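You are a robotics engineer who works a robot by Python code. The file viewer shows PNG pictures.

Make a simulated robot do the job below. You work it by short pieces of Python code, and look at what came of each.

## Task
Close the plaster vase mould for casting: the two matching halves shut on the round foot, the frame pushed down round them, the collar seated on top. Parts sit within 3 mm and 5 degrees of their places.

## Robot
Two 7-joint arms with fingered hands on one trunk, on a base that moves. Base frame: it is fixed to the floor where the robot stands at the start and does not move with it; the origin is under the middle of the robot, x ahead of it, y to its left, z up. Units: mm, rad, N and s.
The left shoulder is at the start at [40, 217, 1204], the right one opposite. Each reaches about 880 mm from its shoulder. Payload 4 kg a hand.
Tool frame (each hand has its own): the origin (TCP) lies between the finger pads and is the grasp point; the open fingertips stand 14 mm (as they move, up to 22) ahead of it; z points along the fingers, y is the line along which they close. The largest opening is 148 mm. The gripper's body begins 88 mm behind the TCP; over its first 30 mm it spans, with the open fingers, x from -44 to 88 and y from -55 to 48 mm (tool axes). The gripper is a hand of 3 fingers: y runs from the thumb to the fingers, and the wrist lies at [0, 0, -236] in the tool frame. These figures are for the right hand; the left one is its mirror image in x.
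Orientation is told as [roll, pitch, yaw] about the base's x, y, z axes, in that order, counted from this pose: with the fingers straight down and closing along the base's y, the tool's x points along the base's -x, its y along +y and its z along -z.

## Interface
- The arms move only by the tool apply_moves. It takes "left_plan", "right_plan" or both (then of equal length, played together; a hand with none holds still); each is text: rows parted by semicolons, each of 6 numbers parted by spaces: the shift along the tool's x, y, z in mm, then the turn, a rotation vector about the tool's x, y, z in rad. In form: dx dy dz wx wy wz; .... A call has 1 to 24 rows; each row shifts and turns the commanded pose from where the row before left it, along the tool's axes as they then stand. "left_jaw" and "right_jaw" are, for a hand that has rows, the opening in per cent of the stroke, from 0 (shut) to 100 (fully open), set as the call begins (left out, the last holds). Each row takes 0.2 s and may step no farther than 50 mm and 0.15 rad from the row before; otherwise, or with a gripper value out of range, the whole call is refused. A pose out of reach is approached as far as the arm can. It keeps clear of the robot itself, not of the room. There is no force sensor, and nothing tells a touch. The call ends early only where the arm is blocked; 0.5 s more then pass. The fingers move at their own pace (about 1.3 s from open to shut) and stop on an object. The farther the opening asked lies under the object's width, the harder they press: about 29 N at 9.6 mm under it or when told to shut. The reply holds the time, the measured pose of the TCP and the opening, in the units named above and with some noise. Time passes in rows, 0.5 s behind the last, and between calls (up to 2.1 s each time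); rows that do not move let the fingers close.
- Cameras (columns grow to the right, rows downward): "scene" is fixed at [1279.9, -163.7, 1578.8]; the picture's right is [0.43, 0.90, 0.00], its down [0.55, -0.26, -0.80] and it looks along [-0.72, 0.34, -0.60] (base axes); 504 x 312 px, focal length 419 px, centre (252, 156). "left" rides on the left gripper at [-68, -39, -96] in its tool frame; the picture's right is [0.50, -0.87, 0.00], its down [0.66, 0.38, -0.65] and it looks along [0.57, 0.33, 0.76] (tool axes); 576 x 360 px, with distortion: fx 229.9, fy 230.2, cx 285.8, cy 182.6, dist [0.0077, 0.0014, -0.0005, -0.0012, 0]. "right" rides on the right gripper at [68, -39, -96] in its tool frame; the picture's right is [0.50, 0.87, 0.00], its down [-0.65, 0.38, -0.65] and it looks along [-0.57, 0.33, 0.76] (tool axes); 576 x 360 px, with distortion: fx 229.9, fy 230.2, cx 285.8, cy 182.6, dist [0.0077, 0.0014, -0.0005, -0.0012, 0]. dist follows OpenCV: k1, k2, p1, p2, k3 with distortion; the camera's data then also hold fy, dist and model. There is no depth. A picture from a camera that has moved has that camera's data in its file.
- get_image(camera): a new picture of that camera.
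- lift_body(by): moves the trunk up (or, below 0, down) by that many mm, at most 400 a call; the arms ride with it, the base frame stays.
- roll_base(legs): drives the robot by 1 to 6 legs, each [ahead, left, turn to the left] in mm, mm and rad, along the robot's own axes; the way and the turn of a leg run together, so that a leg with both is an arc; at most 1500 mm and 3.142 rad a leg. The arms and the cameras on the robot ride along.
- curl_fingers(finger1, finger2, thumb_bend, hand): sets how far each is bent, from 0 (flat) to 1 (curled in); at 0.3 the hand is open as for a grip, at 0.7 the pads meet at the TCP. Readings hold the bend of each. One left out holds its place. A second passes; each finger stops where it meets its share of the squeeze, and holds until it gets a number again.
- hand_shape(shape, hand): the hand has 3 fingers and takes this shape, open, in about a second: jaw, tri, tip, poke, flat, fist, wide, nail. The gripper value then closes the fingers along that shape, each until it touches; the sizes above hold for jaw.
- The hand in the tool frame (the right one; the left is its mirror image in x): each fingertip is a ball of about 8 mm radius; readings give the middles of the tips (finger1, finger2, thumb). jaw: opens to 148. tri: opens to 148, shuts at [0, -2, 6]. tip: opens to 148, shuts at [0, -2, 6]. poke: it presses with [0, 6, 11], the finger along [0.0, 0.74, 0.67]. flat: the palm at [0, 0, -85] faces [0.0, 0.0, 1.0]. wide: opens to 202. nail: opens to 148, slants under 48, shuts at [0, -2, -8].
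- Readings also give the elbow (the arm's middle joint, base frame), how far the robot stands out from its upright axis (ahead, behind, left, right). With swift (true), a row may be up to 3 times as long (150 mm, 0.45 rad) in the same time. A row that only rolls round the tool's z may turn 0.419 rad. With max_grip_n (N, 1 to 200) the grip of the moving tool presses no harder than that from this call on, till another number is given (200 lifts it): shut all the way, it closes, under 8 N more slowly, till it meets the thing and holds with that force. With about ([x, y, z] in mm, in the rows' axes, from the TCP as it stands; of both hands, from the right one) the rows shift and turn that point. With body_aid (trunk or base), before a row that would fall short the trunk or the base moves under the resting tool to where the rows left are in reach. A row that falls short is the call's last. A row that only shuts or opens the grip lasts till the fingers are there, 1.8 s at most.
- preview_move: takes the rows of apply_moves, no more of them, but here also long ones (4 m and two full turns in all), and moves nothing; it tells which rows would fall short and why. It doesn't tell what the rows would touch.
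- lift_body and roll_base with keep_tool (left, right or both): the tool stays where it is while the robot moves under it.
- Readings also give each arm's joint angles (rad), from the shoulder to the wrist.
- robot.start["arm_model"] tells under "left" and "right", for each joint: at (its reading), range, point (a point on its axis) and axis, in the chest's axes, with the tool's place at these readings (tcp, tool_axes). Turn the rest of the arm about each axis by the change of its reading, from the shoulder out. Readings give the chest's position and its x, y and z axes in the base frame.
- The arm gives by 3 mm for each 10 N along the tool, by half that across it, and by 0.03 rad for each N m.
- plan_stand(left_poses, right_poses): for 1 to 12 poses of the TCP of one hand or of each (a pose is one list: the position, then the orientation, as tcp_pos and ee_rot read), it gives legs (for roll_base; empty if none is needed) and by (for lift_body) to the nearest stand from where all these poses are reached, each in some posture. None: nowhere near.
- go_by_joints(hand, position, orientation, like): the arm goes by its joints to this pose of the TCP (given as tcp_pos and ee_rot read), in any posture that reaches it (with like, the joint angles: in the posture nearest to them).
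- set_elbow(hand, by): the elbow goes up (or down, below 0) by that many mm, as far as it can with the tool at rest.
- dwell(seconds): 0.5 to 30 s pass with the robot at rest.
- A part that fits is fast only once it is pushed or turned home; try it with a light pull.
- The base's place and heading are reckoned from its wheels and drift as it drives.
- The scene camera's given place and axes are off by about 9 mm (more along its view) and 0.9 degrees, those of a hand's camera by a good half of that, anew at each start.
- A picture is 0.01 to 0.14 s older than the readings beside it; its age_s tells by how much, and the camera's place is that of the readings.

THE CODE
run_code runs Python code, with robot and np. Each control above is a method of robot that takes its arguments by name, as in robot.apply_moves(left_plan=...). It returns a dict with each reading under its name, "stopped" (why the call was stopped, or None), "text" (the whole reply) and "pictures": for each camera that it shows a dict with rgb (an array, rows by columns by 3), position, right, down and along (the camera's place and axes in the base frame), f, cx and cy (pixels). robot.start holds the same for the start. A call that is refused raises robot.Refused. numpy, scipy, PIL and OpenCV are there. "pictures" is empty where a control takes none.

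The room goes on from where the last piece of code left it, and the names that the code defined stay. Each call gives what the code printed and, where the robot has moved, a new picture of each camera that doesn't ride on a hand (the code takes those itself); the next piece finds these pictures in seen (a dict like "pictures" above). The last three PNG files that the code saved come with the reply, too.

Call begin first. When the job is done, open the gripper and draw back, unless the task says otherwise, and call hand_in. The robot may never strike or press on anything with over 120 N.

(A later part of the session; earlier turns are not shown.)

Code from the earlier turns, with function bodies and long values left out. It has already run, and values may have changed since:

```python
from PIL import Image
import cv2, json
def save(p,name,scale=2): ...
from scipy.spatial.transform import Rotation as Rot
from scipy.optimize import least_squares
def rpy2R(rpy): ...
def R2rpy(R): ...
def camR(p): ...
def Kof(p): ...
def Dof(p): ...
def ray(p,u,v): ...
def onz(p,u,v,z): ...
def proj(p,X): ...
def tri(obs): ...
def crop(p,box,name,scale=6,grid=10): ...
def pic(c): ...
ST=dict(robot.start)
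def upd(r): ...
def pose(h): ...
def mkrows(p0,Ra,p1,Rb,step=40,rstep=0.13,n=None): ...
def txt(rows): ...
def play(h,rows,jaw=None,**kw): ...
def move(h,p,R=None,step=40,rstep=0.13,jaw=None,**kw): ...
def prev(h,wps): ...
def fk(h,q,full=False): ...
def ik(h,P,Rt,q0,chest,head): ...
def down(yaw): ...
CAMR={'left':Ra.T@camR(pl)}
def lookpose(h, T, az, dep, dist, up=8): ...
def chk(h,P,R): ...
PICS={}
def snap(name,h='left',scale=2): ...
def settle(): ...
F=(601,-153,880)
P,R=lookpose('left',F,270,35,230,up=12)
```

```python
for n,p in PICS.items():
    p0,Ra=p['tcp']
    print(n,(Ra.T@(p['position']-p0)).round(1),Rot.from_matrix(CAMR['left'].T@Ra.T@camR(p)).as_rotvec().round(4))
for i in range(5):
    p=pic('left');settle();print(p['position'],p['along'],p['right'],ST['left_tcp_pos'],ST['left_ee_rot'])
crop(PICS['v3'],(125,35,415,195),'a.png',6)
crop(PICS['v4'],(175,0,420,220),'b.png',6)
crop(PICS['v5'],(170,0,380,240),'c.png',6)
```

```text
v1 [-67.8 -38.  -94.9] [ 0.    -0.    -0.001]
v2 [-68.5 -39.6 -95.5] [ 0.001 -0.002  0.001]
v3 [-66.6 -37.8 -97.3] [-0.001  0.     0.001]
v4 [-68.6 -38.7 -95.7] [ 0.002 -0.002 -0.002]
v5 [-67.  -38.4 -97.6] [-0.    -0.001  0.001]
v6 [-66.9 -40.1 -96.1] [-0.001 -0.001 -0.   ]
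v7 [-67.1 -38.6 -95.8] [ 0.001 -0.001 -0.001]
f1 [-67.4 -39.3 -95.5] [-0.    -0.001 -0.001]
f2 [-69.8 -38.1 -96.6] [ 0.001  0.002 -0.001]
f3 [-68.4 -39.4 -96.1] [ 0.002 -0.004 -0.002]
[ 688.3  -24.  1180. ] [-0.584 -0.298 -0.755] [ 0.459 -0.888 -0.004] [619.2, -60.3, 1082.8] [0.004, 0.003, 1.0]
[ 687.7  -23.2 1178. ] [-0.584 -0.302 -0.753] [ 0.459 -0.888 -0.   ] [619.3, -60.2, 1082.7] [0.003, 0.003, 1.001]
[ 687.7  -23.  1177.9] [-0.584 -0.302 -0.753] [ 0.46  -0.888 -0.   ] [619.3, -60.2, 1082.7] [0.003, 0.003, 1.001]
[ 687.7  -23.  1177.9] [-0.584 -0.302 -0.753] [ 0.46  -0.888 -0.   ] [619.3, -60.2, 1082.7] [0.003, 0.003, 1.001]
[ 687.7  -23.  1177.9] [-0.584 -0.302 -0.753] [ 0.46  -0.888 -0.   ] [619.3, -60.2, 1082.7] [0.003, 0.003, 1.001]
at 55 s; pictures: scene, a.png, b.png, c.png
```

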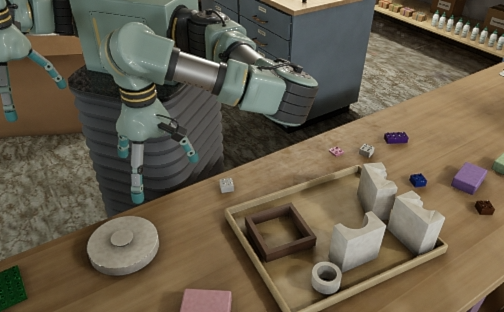

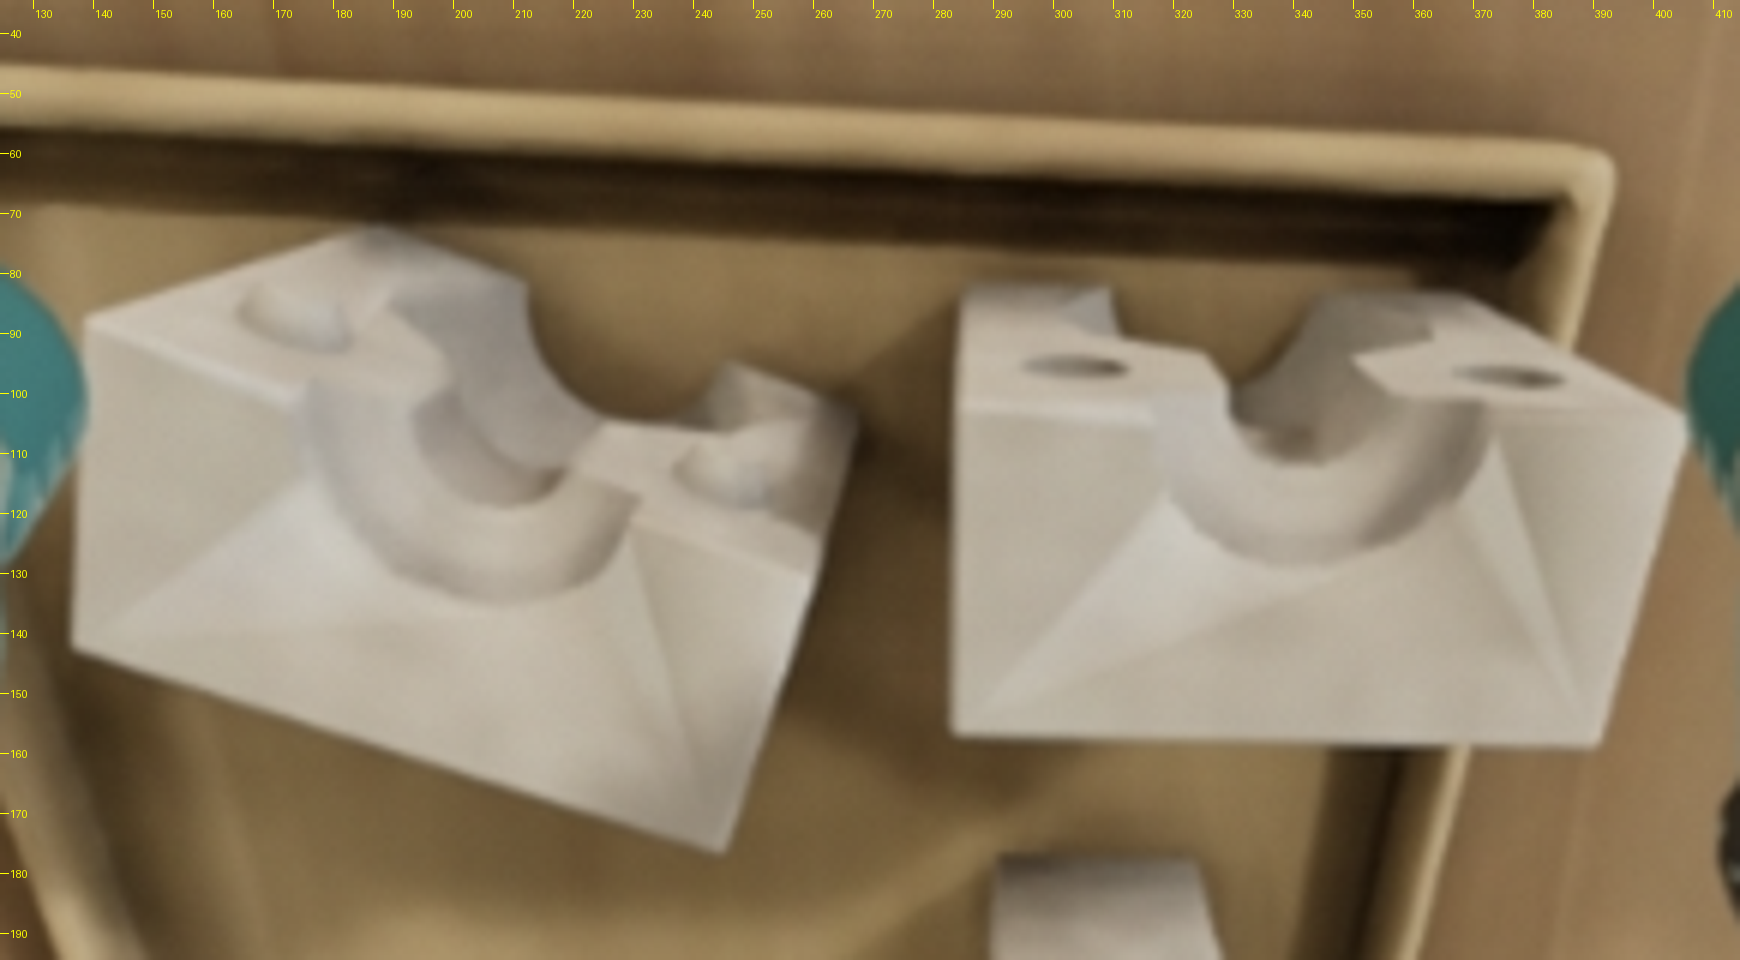

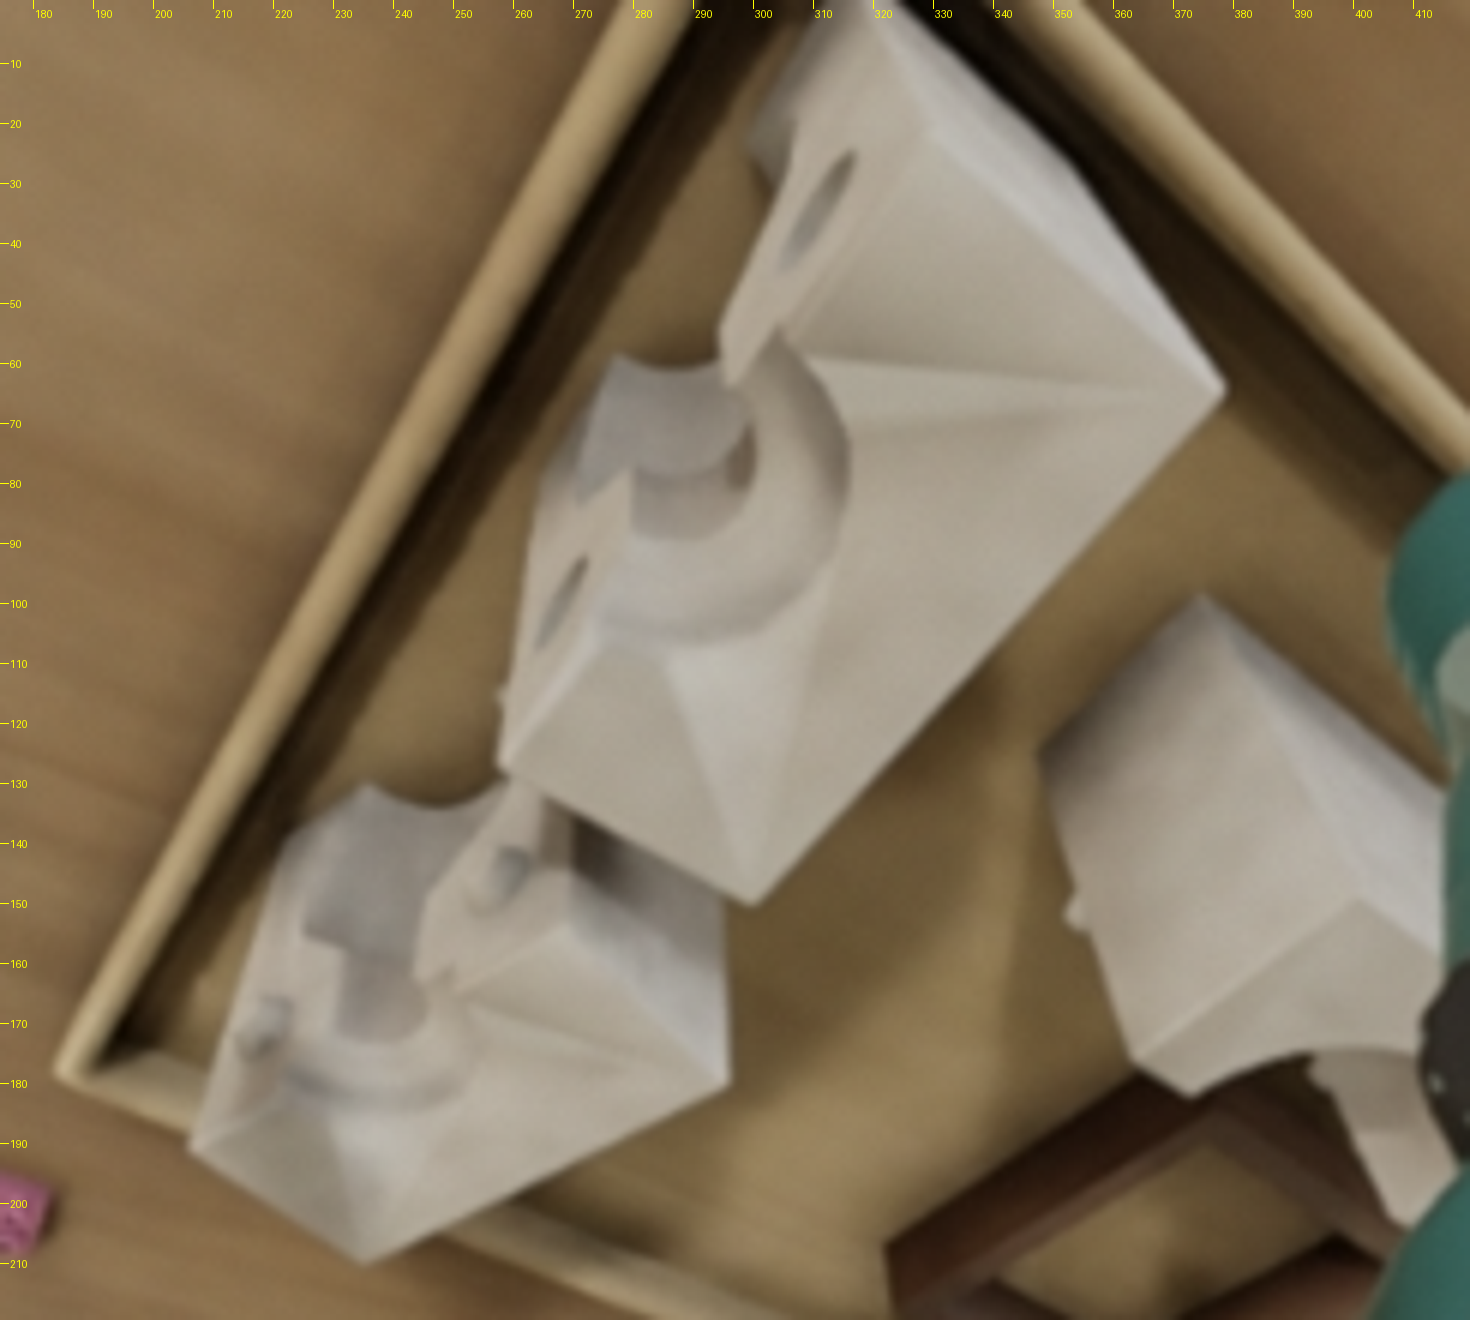

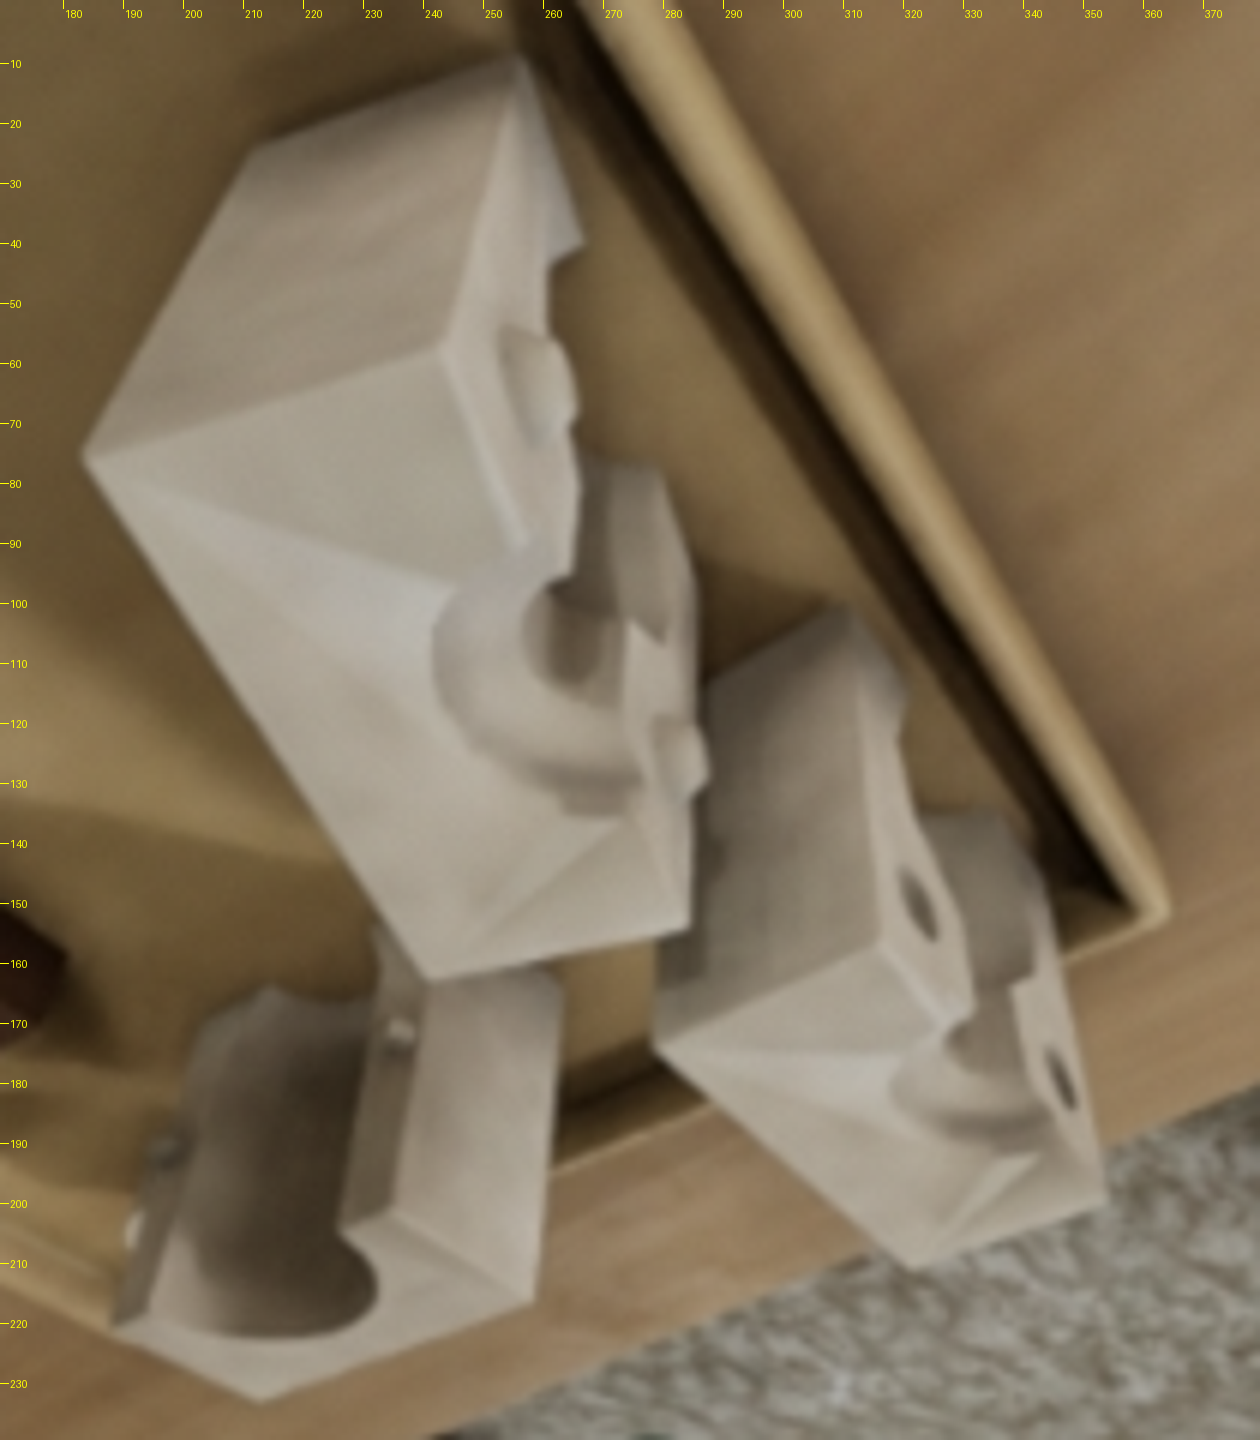

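```python
NOMP={'left':np.array([-68,-39,-96.]),'right':np.array([68,-39,-96.])}
_rv=np.mean([Rot.from_matrix(CAMR['left'].T@p['tcp'][1].T@camR(p)).as_rotvec() for p in PICS.values()],0)
NOMR={'left':CAMR['left']@Rot.from_rotvec(_rv).as_matrix()}
M=np.diag([-1,1,1.]);NOMR['right']=M@NOMR['left']@M
print(NOMR, CAMR['right'])
def toolpose(p,h='left'):
    # average of TCP reading and camera-derived pose
    p0,Ra=p['tcp'];Rb=camR(p)@NOMR[h].T;p1=np.array(p['position'])-Rb@NOMP[h]
    Rm=Ra@Rot.from_rotvec(0.5*Rot.from_matrix(Ra.T@Rb).as_rotvec()).as_matrix()
    return (p0+p1)/2,Rm
CAL={'left':np.zeros(6),'right':np.zeros(6)}
def campose(p,cal=None,dv=None):
    h=p.get('h','left')
    if h=='scene':
        cal=CAL.get('scene',np.zeros(6)) if cal is None else cal
        return np.array(p['position'])+cal[:3],camR(p)@Rot.from_rotvec(cal[3:6]).as_matrix()
    if 'tp' not in p: p['tp']=toolpose(p,h)
    t,R=p['tp'];cal=CAL[h] if cal is None else cal
    if dv is not None: t=t+dv[:3];R=Rot.from_rotvec(dv[3:]).as_matrix()@R
    return t+R@(NOMP[h]+cal[:3]),R@NOMR[h]@Rot.from_rotvec(cal[3:6]).as_matrix()
def pj(p,X,cp=None):
    C,R=campose(p) if cp is None else cp
    Xc=(np.atleast_2d(X)-C)@R;x=Xc[:,0]/Xc[:,2];y=Xc[:,1]/Xc[:,2]
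    k1,k2,p1,p2,k3=Dof(p);r2=x*x+y*y;d=1+k1*r2+k2*r2*r2
    xd=x*d+2*p1*x*y+p2*(r2+2*x*x);yd=y*d+p1*(r2+2*y*y)+2*p2*x*y
    return np.c_[p['f']*xd+p['cx']-PIXOFF,p.get('fy',p['f'])*yd+p['cy']-PIXOFF]
PIXOFF=0.5
def ray2(p,u,v):
    C,R=campose(p);x=cv2.undistortPoints(np.array([[[u+PIXOFF,v+PIXOFF]]],float),Kof(p),Dof(p))[0,0]
    d=R@np.array([x[0],x[1],1.]);return C,d/np.linalg.norm(d)
def onz2(p,u,v,z):
    o,d=ray2(p,u,v);return o+d*(z-o[2])/d[2]
def tri2(obs):
    A=np.zeros((3,3));b=np.zeros(3)
    for p,u,v in obs:
        o,d=ray2(p,u,v);M=np.eye(3)-np.outer(d,d);A+=M;b+=M@o
    X=np.linalg.solve(A,b)
    return X.round(1),[np.round(pj(p,X)[0]-[u,v],1).tolist() for p,u,v in obs]
OBS={'v3':{'Btfl':(138.7,87.8),'Btbl':(136.5,142.5),'Btbr':(245.2,177),'Btfr':(259.8,130.3),'Bbfl':(187.5,71.7),'Bbfr':(268.2,103.2),'Ctfl':(284,102.8),'Ctbl':(282.8,157.2),'Ctbr':(391.2,159.2),'Ctfr':(406.2,104.5),'Cbfl':(285,81.7),'Cbfr':(369.2,83.3)},
'v4':{'Ctfr':(329.5,21.2),'Ctbr':(379.2,64.5),'Ctbl':(300,150.8),'Ctfl':(257.3,127),'Btfr':(268.7,153.7),'Btbr':(296.5,180),'Btbl':(235.3,210.5),'Btfl':(205.7,190.8),'Atbl':(400.8,149.5),'Atfr':(363.2,176.2)},
'v5':{'Btfl':(243.3,57.8),'Btbl':(182.8,75.5),'Btbr':(240.8,163.2),'Btfr':(284.5,154.2),'Bbfl':(256.2,7.8),'Bbbl':(211.5,24),'Ctfl':(316.5,156.5),'Ctbl':(278.5,174.2),'Ctbr':(322.3,211.3),'Ctfr':(354.2,199.5),'Cbfl':(310.8,100),'Atbl':(258.5,216.5),'Atfr':(234.8,200.8)},
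'v2':{'Btfl':(164,152.3),'Btbl':(162.3,182.8),'Btbr':(251.7,204.8),'Btfr':(265.8,179.5),'Bbfl':(192.8,93.7),'Bbfr':(269.8,122),'Ctfl':(284.8,165.8),'Ctbl':(283.3,194.8),'Ctbr':(368.3,198.8),'Ctfr':(385.3,170),'Cbfl':(287,106.2),'Cbfr':(364,111.7)}}
names=sorted({k for o in OBS.values() for k in o});names=[k for k in names if sum(k in o for o in OBS.values())>1]
X0=np.array([tri2([(PICS[v],*o[k]) for v,o in OBS.items() if k in o])[0] for k in names])
vs=list(OBS)
def f(x):
    cal=x[:6];dv=x[6:6+6*len(vs)].reshape(-1,6);X=x[6+6*len(vs):].reshape(-1,3);r=[cal[:3]/3,cal[3:]/0.006,(dv[:,:3]/0.6).ravel(),(dv[:,3:]/0.001).ravel()]
    for i,v in enumerate(vs):
        ks=[k for k in OBS[v] if k in names]
        r.append(((pj(PICS[v],X[[names.index(k) for k in ks]],campose(PICS[v],cal,dv[i]))-np.array([OBS[v][k] for k in ks]))/0.5).ravel())
    return np.concatenate(r)
s=least_squares(f,np.r_[np.zeros(6+6*len(vs)),X0.ravel()],loss='soft_l1',x_scale='jac')
print('cal',s.x[:6].round(4),'rms',np.sqrt(np.mean(s.fun[6+6*len(vs):]**2))*.5)
print(s.x[6:6+6*len(vs)].reshape(-1,6))
XX=dict(zip(names,s.x[6+6*len(vs):].reshape(-1,3)))
for k in names:print(k,XX[k].round(1))
for o in 'BC':
    for a,b in [('tfl','tfr'),('tbl','tbr'),('tfl','tbl'),('tfr','tbr'),('bfl','bfr'),('tfl','bfl')]: print(o,a,b,np.linalg.norm(XX[o+a]-XX[o+b]).round(1))
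CAL['left']=s.x[:6].copy()
```

```text
{'left': array([[ 0.499,  0.656,  0.566],
       [-0.866,  0.377,  0.327],
       [ 0.001, -0.653,  0.757]]), 'right': array([[ 0.499, -0.656, -0.566],
       [ 0.866,  0.377,  0.327],
       [-0.001, -0.653,  0.757]])} [[ 0.499 -0.657 -0.565]
 [ 0.866  0.378  0.325]
 [ 0.    -0.652  0.758]]
cal [ 1.189 -6.47  -0.057 -0.001 -0.002 -0.005] rms 0.2957818534241652
[[ 0.349 -0.011  0.508 -0.    -0.    -0.   ]
 [-0.22   0.089 -0.482  0.    -0.     0.   ]
 [-0.211  0.038  0.229 -0.    -0.    -0.   ]
 [ 0.106 -0.117 -0.244 -0.     0.     0.   ]]
Atbl [863.  342.9 965.2]
Atfr [817.8 342.8 964.1]
Bbfl [697.4 470.5 866.4]
Bbfr [786.3 441.2 867.5]
Btbl [682.8 426.9 964.1]
Btbr [772.  397.1 964.1]
Btfl [698.  470.7 964.7]
Btfr [786.3 441.6 963.9]
Cbfl [805.6 465.2 867.9]
Cbfr [899.1 467.4 868.5]
Ctbl [806.2 418.9 964.4]
Ctbr [900.1 420.9 964.3]
Ctfl [805.3 465.  964.8]
Ctfr [898.9 466.7 963.6]
B tfl tfr 93.0
B tbl tbr 94.0
B tfl tbl 46.4
B tfr tbr 46.8
B bfl bfr 93.7
B tfl bfl 98.4
C tfl tfr 93.6
C tbl tbr 93.9
C tfl tbl 46.1
C tfr tbr 45.9
C bfl bfr 93.6
C tfl bfl 96.9
at 55 s; pictures: none, as the robot has not moved
```

```python
from scipy.ndimage import map_coordinates, gaussian_filter
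from PIL import ImageDraw
def Rz(a): return Rot.from_euler('z',a).as_matrix()
def seg(a,b,n=10,lo=0.08,hi=0.92):
    a=np.array(a,float);b=np.array(b,float);t=np.linspace(lo,hi,n)[:,None]
    return a+(b-a)*t,np.tile((b-a)/np.linalg.norm(b-a),(n,1))
def circ(c,r,n=36,a0=0,a1=2*np.pi):
    t=np.linspace(a0,a1,n,endpoint=False)
    return np.array(c,float)+r*np.c_[np.cos(t),np.sin(t),0*t],np.c_[-np.sin(t),np.cos(t),0*t]
def cat(L): return np.vstack([l[0] for l in L]),np.vstack([l[1] for l in L])
def xf(E,t,R): return E[0]@R.T+t,E[1]@R.T
# half: origin bottom centre of parting face, +y = out of the parting face
def half_edges(W,D,H,cav=24):
    w=W/2;L=[]
    for z in (0,H):
        L+=[seg((-w,-D,z),(w,-D,z),12),seg((-w,-D,z),(-w,0,z),6),seg((w,-D,z),(w,0,z),6),seg((-w,0,z),(-cav,0,z),3,.2,.7),seg((w,0,z),(cav,0,z),3,.2,.7)]
    for x in(-w,w):
        for y in(0,-D): L.append(seg((x,y,0),(x,y,H),10))
    return cat(L)
def frame_edges(So,Si,H):
    L=[]
    for s,zs in((So/2,(0,H)),(Si/2,(0,H))):
        c=[(-s,-s),(s,-s),(s,s),(-s,s)]
        for i in range(4):
            for z in zs:L.append(seg((*c[i],z),(*c[(i+1)%4],z),10))
            if s==So/2:L.append(seg((*c[i],0),(*c[i],H),3,.25,.75))
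    return cat(L)
def hitbox(C,X,t,R,lo,hi,eps=0.6):
    o=(C-t)@R;d=(X-C)@R;lo=np.array(lo)+eps;hi=np.array(hi)-eps
    with np.errstate(divide='ignore',invalid='ignore'):
        a=(lo-o)/d;b=(hi-o)/d
    t0=np.minimum(a,b).max(1);t1=np.maximum(a,b).min(1)
    return (t0<t1)&(t0<1)&(t1>0)
def hitcyl(C,X,c,r,z0,z1,eps=0.6):
    r=r-eps;o=C[:2]-np.array(c[:2]);d=X-C
    A=(d[:,:2]**2).sum(1);B=d[:,:2]@o;Cc=o@o-r*r;disc=B*B-A*Cc;ok=disc>0;sq=np.sqrt(np.maximum(disc,0))
    ta=(-B-sq)/A;tb=(-B+sq)/A;a=(z0+eps-C[2])/d[:,2];b=(z1-eps-C[2])/d[:,2]
    t0=np.maximum(ta,np.minimum(a,b));t1=np.minimum(tb,np.maximum(a,b))
    return ok&(t0<t1)&(t0<1)&(t1>0)
def openmask():
    im=Image.new('L',(576,360),0);d=ImageDraw.Draw(im)
    d.polygon([(65,85),(85,68),(125,68),(145,90),(140,120),(128,135),(124,190),(152,300),(160,340),(250,325),(258,235),(296,235),(298,325),(360,330),(368,300),(408,190),(408,130),(400,85),(420,68),(455,68),(475,90),(480,145),(492,160),(494,220),(478,360),(33,360),(32,160),(50,140)],fill=255)
    return np.array(im)>0
OM=openmask()
def prep(p):
    if 'g' not in p:
        a=np.asarray(p['rgb']).astype(float);p['g']=np.stack([gaussian_filter(a[:,:,i],0.6) for i in range(3)],-1)
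    return p['g']
def findedges(p,X,T,vis,cp,rng=3,mask=None,thr=5):
    g=prep(p);C,R=cp;uv=pj(p,X,cp);tt=pj(p,X+0.5*T,cp)-uv;ln=np.linalg.norm(tt,axis=1);tt/=np.maximum(ln,1e-9)[:,None];nn=np.c_[-tt[:,1],tt[:,0]]
    Hh,Ww=g.shape[:2]
    ok=vis&(((X-C)@R)[:,2]>20)&(uv[:,0]>5)&(uv[:,0]<Ww-6)&(uv[:,1]>5)&(uv[:,1]<Hh-6)
    idx=np.where(ok)[0]
    if mask is not None: idx=idx[~mask[uv[idx,1].round().astype(int),uv[idx,0].round().astype(int)]]
    s=np.arange(-rng-1,rng+1.01,0.25);out=[]
    for i in idx:
        pts=uv[i]+s[:,None,None]*nn[i]+np.array([-1.5,0,1.5])[None,:,None]*tt[i]
        pr=np.stack([map_coordinates(g[:,:,c],[pts[...,1],pts[...,0]],order=1).mean(1) for c in range(3)],-1)
        gr=np.linalg.norm(pr[4:]-pr[:-4],axis=1)/np.sqrt(3);ss=s[2:-2]
        k=np.argmax(gr*np.exp(-0.5*(ss/(rng*1.0))**2))
        while 0<k<len(gr)-1 and (gr[k+1]>gr[k] or gr[k-1]>gr[k]): k+=1 if gr[k+1]>gr[k-1] else -1
        if k<=1 or k>=len(gr)-2 or gr[k]<thr: continue
        a=max(0,k-4);b=min(len(gr),k+5);w=np.maximum(gr[a:b]-0.7*gr[k],0)
        out.append((i,*(uv[i]+nn[i]*(w@ss[a:b]/w.sum())),*nn[i],min(1,gr[k]/14)))
    return np.array(out).reshape(-1,6)
def overlay(p,X,name,box=None,scale=4,cp=None,found=None):
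    Hh,Ww=p['rgb'].shape[:2];box=box or (0,0,Ww,Hh)
    im=Image.fromarray(np.asarray(p['rgb']).astype(np.uint8)).crop(box);im=im.resize((im.width*scale,im.height*scale),Image.BICUBIC);d=ImageDraw.Draw(im)
    for u,v in pj(p,X,cp):
        x=(u+.5-box[0])*scale;y=(v+.5-box[1])*scale
        if -10<x<im.width+10 and -10<y<im.height+10:d.ellipse([x-1.5,y-1.5,x+1.5,y+1.5],fill=(255,0,0))
    if found is not None:
        for u,v in found[:,1:3]:
            x=(u+.5-box[0])*scale;y=(v+.5-box[1])*scale;d.ellipse([x-1,y-1,x+1,y+1],fill=(0,255,0))
    im.save(name)
print('frame',tri2([(PICS['v6'],291,182),(PICS['v7'],336,165)]),tri2([(PICS['v6'],299,76.5),(PICS['v7'],359.5,105.5)]),tri2([(PICS['v6'],386,188),(PICS['v1'],355,98)]))
print('collar',tri2([(PICS['v6'],210.5,156.5),(PICS['v7'],264.5,159),(PICS['v1'],187,109)]))
print('boss',tri2([(PICS['f1'],289.5,150.8),(PICS['f2'],269,150),(PICS['f3'],265,144)]))
```

```text
frame (array([778.5, 235.9, 893.5]), [[-1.1, 0.2], [1.0, -0.2]]) (array([772.8, 116.5, 893.5]), [[-0.7, 0.2], [0.8, -0.2]]) (array([655.5, 247.2, 887.6]), [[-0.6, 0.4], [0.4, -0.6]])
collar (array([870.1, 202.1, 897.3]), [[-0.1, 1.3], [0.8, -0.8], [-1.0, -0.6]])
boss (array([ 590.5, -145.1,  892.8]), [[0.4, 1.0], [1.2, -0.3], [-0.2, -0.4]])
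at 55 s; pictures: none, as the robot has not moved
```

```python
PAR=dict(W=93.8,D=46.3,H=97,zt=867.3,Bx=742.1,By=456.1,Ba=-0.322,Cx=852.1,Cy=465.9,Ca=0.02,Ax=817.5,Ay=296,Aa=np.pi/2,
 Fx=715,Fy=181,Fa=-0.055,So=120,Si=96,Fh=25,Kx=870,Ky=202,Kz=897.5,Kr=26,Kri=17,Kl=24,Px=590.5,Py=-145,Pz=883,Pr=73,bz=892.8,br=23,z0=860)
def model(q):
    E={}
    he=half_edges(q['W'],q['D'],q['H'])
    for o in 'BC':E[o]=xf(he,np.array([q[o+'x'],q[o+'y'],q['zt']]),Rz(q[o+'a']))
    E['A']=xf(half_edges(q['W'],q['D'],q['H'],32),np.array([q['Ax'],q['Ay'],q['zt']]),Rz(q['Aa']))
    E['F']=xf(frame_edges(q['So'],q['Si'],q['Fh']),np.array([q['Fx'],q['Fy'],q['zt']]),Rz(q['Fa']))
    E['K']=cat([circ((q['Kx'],q['Ky'],q['Kz']),q['Kr'],30),circ((q['Kx'],q['Ky'],q['Kz']),q['Kri'],24),circ((q['Kx'],q['Ky'],q['Kz']-q['Kl']),q['Kr'],30)])
    E['P']=cat([circ((q['Px'],q['Py'],q['Pz']),q['Pr'],60),circ((q['Px'],q['Py'],q['z0']),q['Pr'],60),circ((q['Px'],q['Py'],q['bz']),q['br'],36)])
    return cat(list(E.values()))
def frame_occ(C,X,t,R,So,Si,Fh):
    occ=np.zeros(len(X),bool)
    for k in range(4):occ|=hitbox(C,X,t,R@Rz(k*np.pi/2),(-So/2,Si/2,0),(So/2,So/2,Fh),0.3)
    return occ
def visible(q,C,X):
    occ=np.zeros(len(X),bool)
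    for o in 'ABC':occ|=hitbox(C,X,np.array([q[o+'x'],q[o+'y'],q['zt']]),Rz(q[o+'a']),(-q['W']/2,-q['D'],0),(q['W']/2,0,q['H']),0.3)
    occ|=frame_occ(C,X,np.array([q['Fx'],q['Fy'],q['zt']]),Rz(q['Fa']),q['So'],q['Si'],q['Fh'])
    occ|=hitcyl(C,X,(q['Kx'],q['Ky']),q['Kr'],q['Kz']-q['Kl'],q['Kz'],0.3)
    occ|=hitcyl(C,X,(q['Px'],q['Py']),q['Pr'],q['z0'],q['Pz'],0.3)
    # tray walls
    occ|=hitbox(C,X,np.zeros(3),np.eye(3),(590,90,860),(910,106,880))
    return ~occ&(np.linalg.norm(X-C,axis=1)<430)
def fit(par,model,visible,views,free,fitcal=None,iters=(4,3,2,1.5),mask='open',prior=None,verbose=True,thr=5,sdv=(0.6,0.001)):
    par=dict(par);P=[PICS[v] for v in views];dv=np.zeros((len(P),6));par0=dict(par)
    cal=CAL[fitcal].copy() if fitcal else np.zeros(0);nc=len(cal)
    def cp(p,cal,d): return campose(p,cal if (fitcal and p.get('h','left')==fitcal) else None,d)
    for rng in iters:
        X,T=model(par);Fd=[]
        for i,p in enumerate(P):
            c=cp(p,cal,dv[i]);m=p['mask'] if 'mask' in p else (OM if p.get('h','left')!='scene' else None)
            Fd.append(findedges(p,X,T,visible(par,c[0],X),c,rng,m,thr))
        def f(x):
            q=dict(par);q.update(zip(free,x[:len(free)]));cal=x[len(free):len(free)+nc];d=x[len(free)+nc:].reshape(-1,6)
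            X,_=model(q);r=[]
            for i,p in enumerate(P):
                F=Fd[i]
                if len(F)==0:continue
                uv=pj(p,X[F[:,0].astype(int)],cp(p,cal,d[i]));e=((uv-F[:,1:3])*F[:,3:5]).sum(1)
                e=np.sign(e)*np.sqrt(2*0.25*np.log1p(e*e/0.5))
                r.append(e*F[:,5]/0.6)
            r+=[(d[:,:3]/sdv[0]).ravel(),(d[:,3:]/sdv[1]).ravel()]
            if nc:r+=[cal[:3]/(5 if fitcal!='scene' else 20),cal[3:]/(0.008 if fitcal!='scene' else .03)]
            r.append(np.array([(q[k]-par0[k])/((prior or {}).get(k,30)) for k in free]))
            return np.concatenate(r)
        s=least_squares(f,np.r_[[par[k] for k in free],cal,dv.ravel()],x_scale='jac',max_nfev=15)
        par.update(zip(free,s.x[:len(free)]));cal=s.x[len(free):len(free)+nc];dv=s.x[len(free)+nc:].reshape(-1,6)
    sd=np.sqrt(np.diag(np.linalg.pinv(s.jac.T@s.jac)))
    n=sum(len(F) for F in Fd)
    if verbose:
        print('n',[len(F) for F in Fd],'rms px %.2f'%(np.sqrt(np.mean(s.fun[:n]**2))*.6))
        print({k:(round(float(par[k]),3 if abs(par[k])<7 else 1),round(float(sd[i]),3 if sd[i]<.05 else 1)) for i,k in enumerate(free)})
        if nc:print('cal',cal.round(4).tolist(),'sd',sd[len(free):len(free)+nc].round(4).tolist())
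    for i,p in enumerate(P):p['cp']=cp(p,cal,dv[i]);p['found']=Fd[i]
    return par,cal,dv
import time;t=time.time()
views=['v1','v2','v3','v4','v5','v6','v7','f1','f2','f3']
PAR1,cal,dv=fit(PAR,model,visible,views,list(PAR),'left',iters=(5,4,3,2,1.5))
print(time.time()-t);print(dv.round(3))
def show(v,par,model,visible,name,box=None,scale=4):
    p=PICS[v];cp=p.get('cp') or campose(p);X,_=model(par);overlay(p,X[visible(par,cp[0],X)],name,box,scale,cp,p.get('found'))
show('v6',PAR1,model,visible,'a.png',(150,40,450,330),4);show('f3',PAR1,model,visible,'b.png',(170,35,360,185),6);show('v7',PAR1,model,visible,'c.png',(200,60,520,260),4)
```

```text
n [252, 155, 222, 152, 202, 244, 172, 104, 112, 112] rms px 0.23
{'W': (95.6, 0.3), 'D': (47.5, 0.2), 'H': (99.0, 0.4), 'zt': (866.8, 1.1), 'Bx': (741.4, 0.4), 'By': (456.8, 0.5), 'Ba': (-0.327, 0.003), 'Cx': (853.5, 0.4), 'Cy': (466.3, 0.5), 'Ca': (0.013, 0.003), 'Ax': (817.2, 0.3), 'Ay': (293.3, 0.3), 'Aa': (1.565, 0.003), 'Fx': (714.1, 0.5), 'Fy': (181.8, 0.6), 'Fa': (-0.055, 0.003), 'So': (121.7, 0.4), 'Si': (99.2, 0.4), 'Fh': (26.4, 0.3), 'Kx': (870.7, 0.4), 'Ky': (200.9, 0.5), 'Kz': (899.7, 1.1), 'Kr': (29.2, 0.1), 'Kri': (19.4, 0.1), 'Kl': (27.0, 0.3), 'Px': (590.4, 0.4), 'Py': (-144.5, 0.4), 'Pz': (885.2, 1.1), 'Pr': (75.0, 0.5), 'bz': (895.8, 1.1), 'br': (23.9, 0.2), 'z0': (862.2, 1.2)}
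cal [0.6037, -7.6416, -5.333, 0.004, -0.0042, -0.0001] sd [0.714, 0.6352, 1.4048, 0.0008, 0.0016, 0.0016]
27.97349524497986
[[ 0.587 -0.49  -0.214 -0.001 -0.    -0.   ]
 [ 0.22   0.353 -0.065  0.     0.    -0.   ]
 [ 0.25  -0.16   0.491  0.    -0.    -0.001]
 [-0.528  0.044 -0.507  0.     0.     0.   ]
 [-0.233 -0.119  0.597 -0.    -0.001  0.001]
 [-0.064  0.14   0.29   0.001 -0.     0.   ]
 [-0.232  0.233 -0.593 -0.    -0.     0.   ]
 [-0.114  0.548  0.744  0.     0.     0.   ]
 [ 0.406 -0.639 -0.506 -0.    -0.     0.   ]
 [-0.292  0.09  -0.24   0.001 -0.    -0.   ]]
at 55 s; pictures: a.png, b.png, c.png
```

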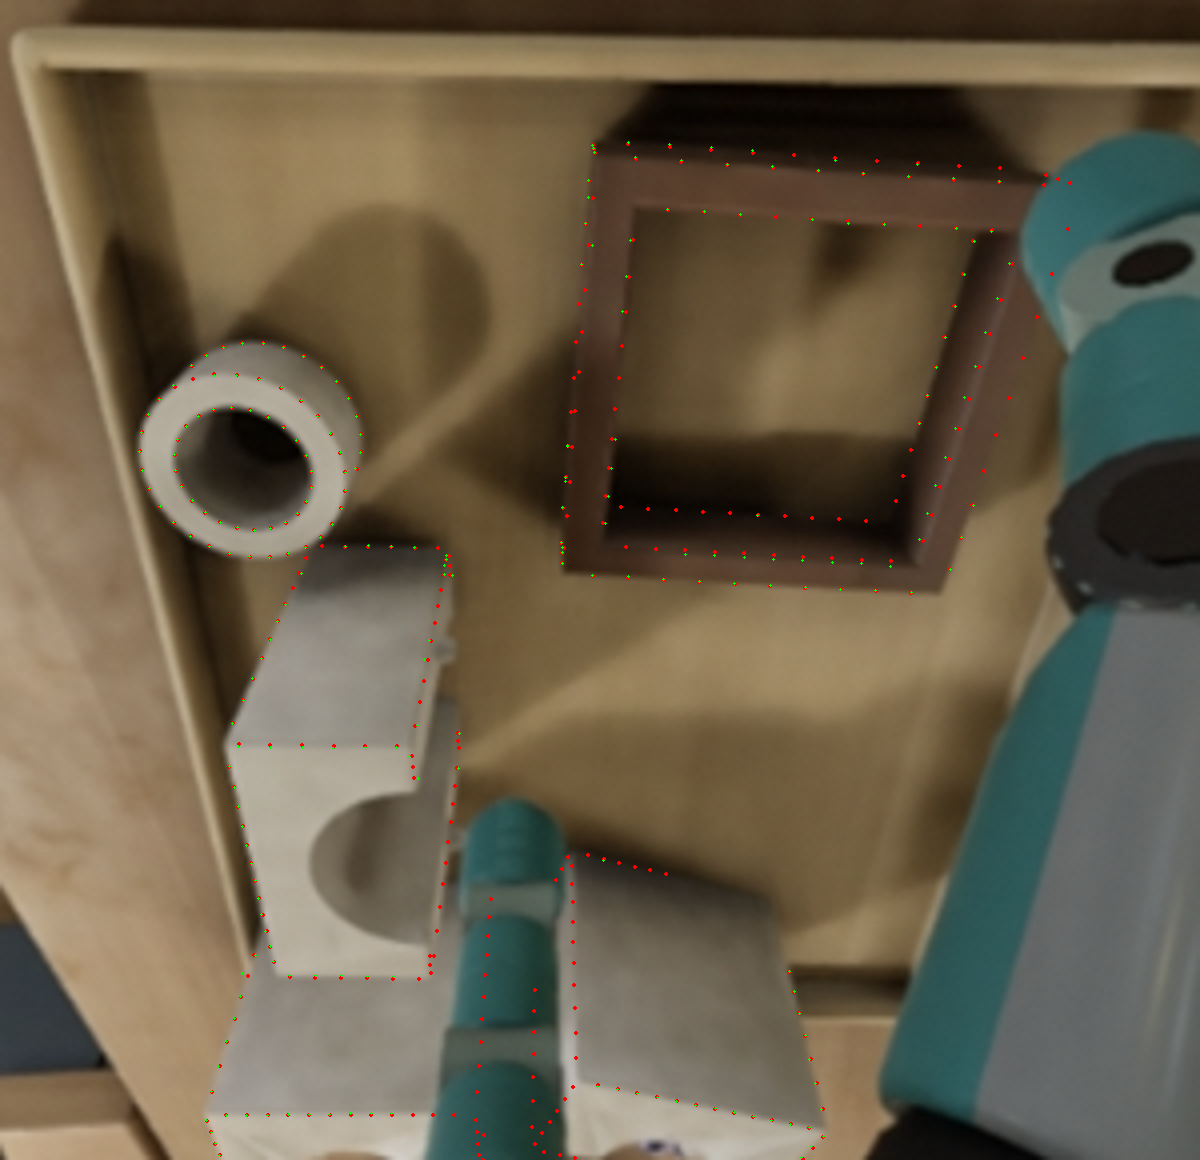

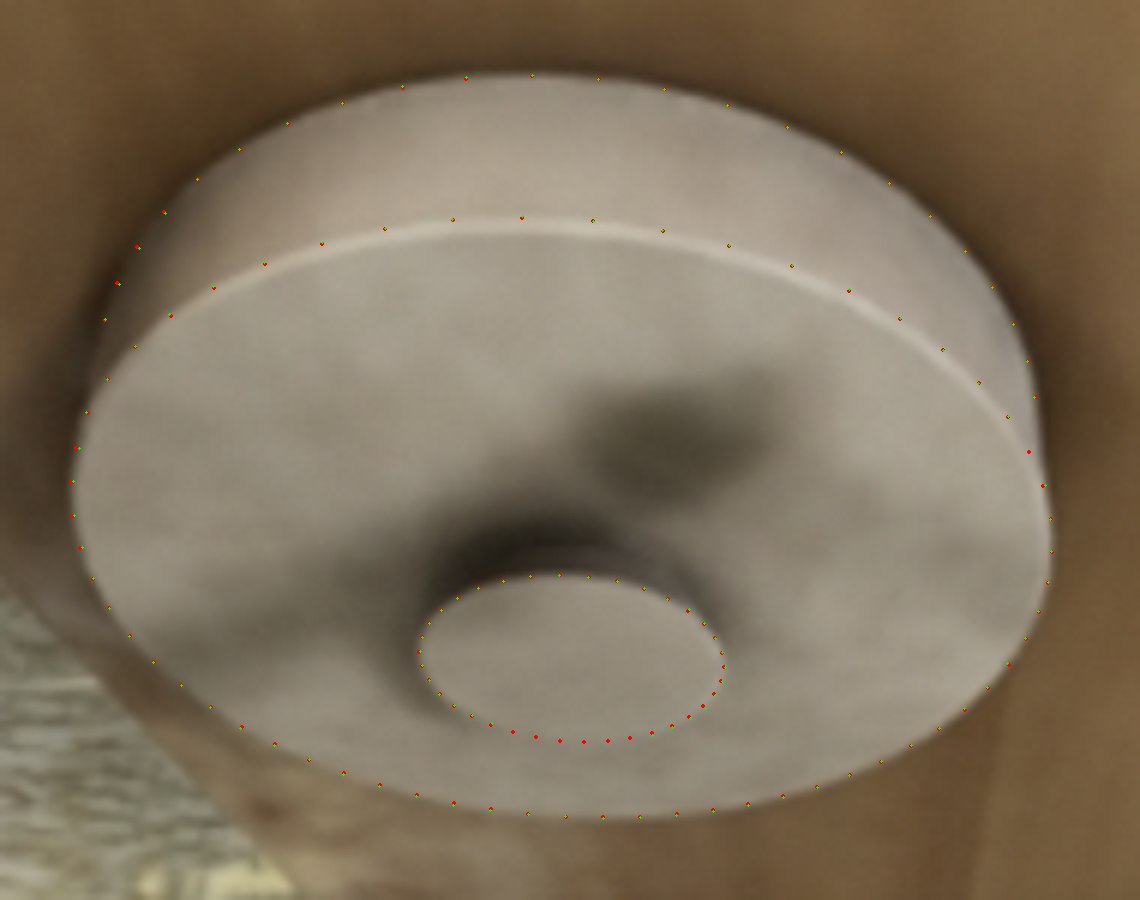

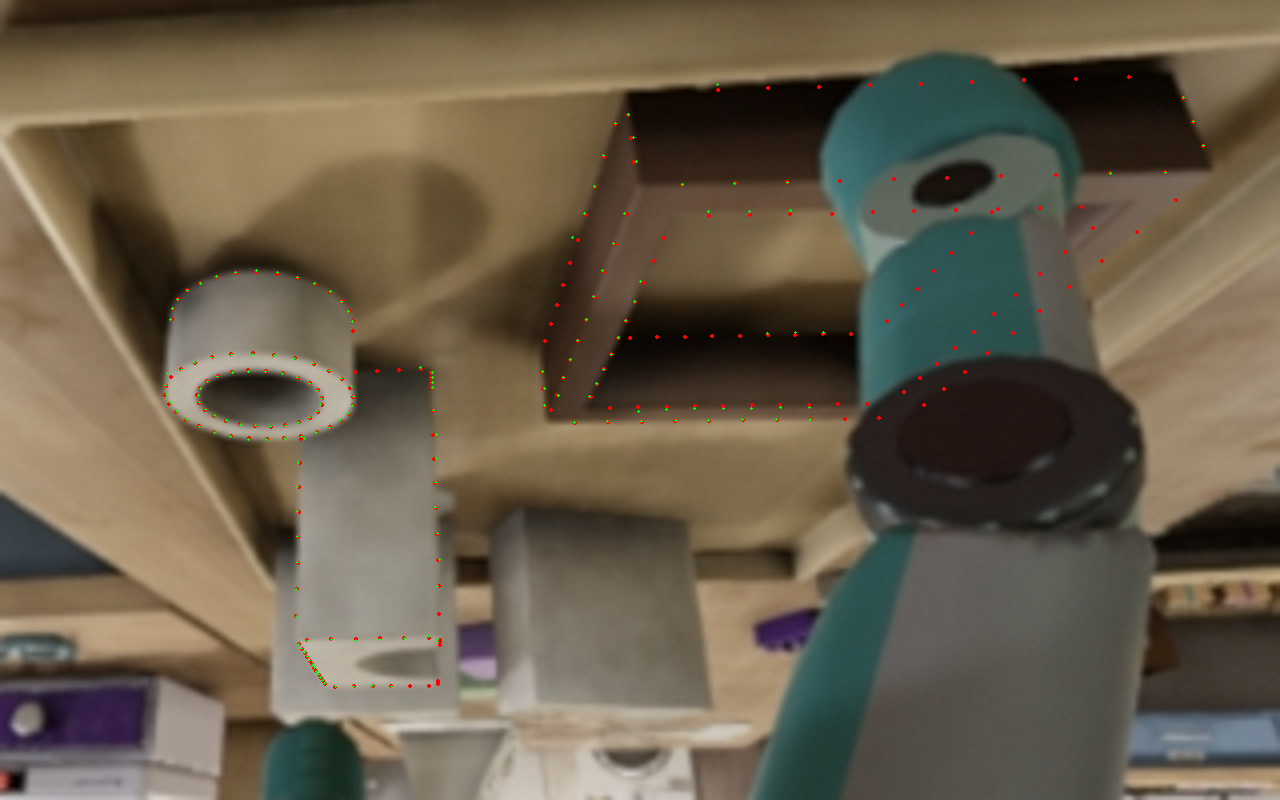

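```python
CAL['left']=cal.copy();PAR=PAR1
def snap(name,h='left',scale=2,sv=True):
    p=pic(h);p['h']=h
    if h!='scene':p['tcp']=pose(h);p['tips']=np.array(ST[h+'_fingertips'])
    PICS[name]=p
    if sv:save(p,name+'.png',scale)
    return p
Z='0 0 0 0 0 0'
def jaw(h,v,n=1,**kw):
    r=upd(robot.apply_moves(**{h+'_plan':'; '.join([Z]*n),h+'_jaw':v},**kw));print(h,'w',ST[h+'_grip_width'],'bend',ST[h+'_bend'],'tips',ST[h+'_fingertips']);return r
# right camera aimed at left hand
P,R=lookpose('right',(600,-60,1110),35,15,300,up=8);chk('right',P,R)
P,R=lookpose('right',(600,-60,1080),35,35,330,up=-5);chk('right',P,R)
print(pose('right'),ST['right_joint angles'])
snap('r0','right')
```

```text
P [ 464. -157. 1169.] rpy [ 0.43 -0.62 -0.05] q [ 1.49  0.34 -0.96  2.13 -2.1   1.69  1.95] err 0.0 elbow [ 188. -436. 1197.]
P [ 455. -163. 1186.] rpy [ 0.08 -0.14  0.08] q [ 1.88  0.13 -1.24  1.73 -1.96  2.11  1.66] err 0.0 elbow [ 241. -375. 1328.]
(array([ 353.8, -255.4, 1156.6]), array([[-0.692,  0.722, -0.002],
       [ 0.722,  0.692, -0.001],
       [ 0.001, -0.002, -1.   ]])) [1.843, 0.414, -1.253, 1.988, -2.025, 2.339, 2.377]
at 55 s; pictures: r0.png
```

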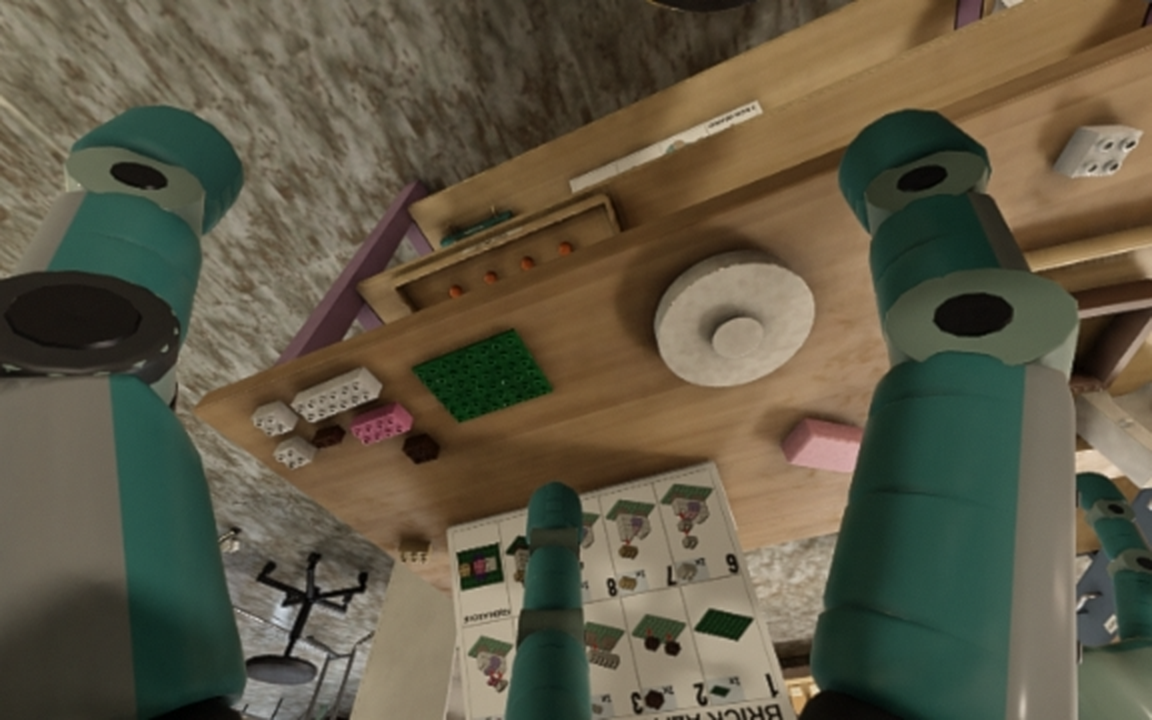

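```python
P,R=lookpose('right',(590,-145,960),40,18,330,up=4);chk('right',P,R)
print(np.array(ST['right_fingertips'])@R.T+P, 'cam',P+R@NOMP['right'],'wrist',P+R@[0,0,-236])
prev('right',[(P,R)])
```

```text
P [ 442. -271. 1028.] rpy [ 0.34 -0.52  0.08] q [ 1.29  0.6  -1.14  2.   -2.02  1.55  1.46] err 0.0 elbow [  95. -463. 1132.]
[[ 373.6   -235.932  999.777]
 [ 495.711 -226.336 1070.226]
 [ 464.39  -344.867  999.67 ]] cam [ 350.645 -347.587 1061.241] wrist [ 337.803 -358.579 1220.801]
every row is in reach
right fingertips at the last pose, as now bent (base frame): [[372.0, -235.0, 1001.0], [494.0, -225.0, 1072.0], [463.0, -344.0, 1001.0]]
at 55 s; pictures: scene
```

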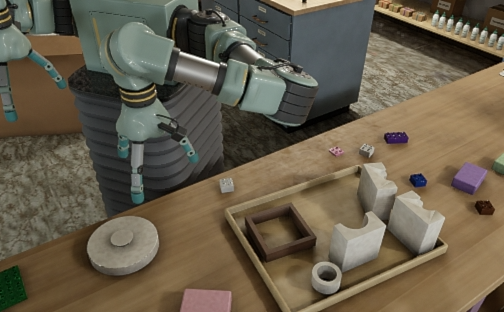

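```python
P,R=lookpose('right',(590,-145,960),40,18,350,up=4)
move('right',P,R);MON=(P,R)
move('left',(600,-120,1010),down(np.radians(40)))
settle()
ims=[];FT={}
for v in (100,75,45,25):
    jaw('left',v);settle();p=snap('g%d'%v,'right',sv=False);snap('gl%d'%v,'left',sv=False);FT[v]=(pose('left'),np.array(ST['left_fingertips']),ST['left_grip_width'],ST['left_bend'])
    ims.append(np.rot90(np.asarray(p['rgb'])[110:330,170:400],2))
Image.fromarray(np.vstack([np.hstack(ims[:2]),np.hstack(ims[2:])]).astype(np.uint8)).resize((230*2*3,220*2*3),Image.BICUBIC).save('a.png')
save(PICS['g100'],'b.png');save(PICS['gl45'],'c.png')
```

```text
right at [ 426.4 -279.3 1035.6] rpy [0.34, -0.52, 0.082] err [-1.3  3.8  1.2] rot err 0.004 w 148.0
left at [ 601.  -118.6 1011. ] rpy [-0.005, -0.001, 0.696] err [1.  1.4 1. ] rot err 0.006 w 148.2
left w 148.2 bend [0.3, 0.3, 0.3] tips [[-71.1, 40.8, 6.5], [70.9, 41.3, 6.2], [0.9, -82.3, 6.4]]
left w 105.1 bend [0.41, 0.41, 0.42] tips [[-54.1, 31.0, 6.5], [53.6, 30.3, 5.8], [0.6, -63.0, 5.8]]
left w 66.4 bend [0.53, 0.52, 0.52] tips [[-35.0, 20.1, 5.1], [34.9, 19.4, 5.1], [0.3, -42.0, 6.1]]
left w 36.2 bend [0.6, 0.6, 0.6] tips [[-22.9, 12.9, 5.5], [22.9, 13.1, 5.6], [-0.3, -27.1, 5.8]]
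at 67 s; pictures: scene, a.png, b.png, c.png
```

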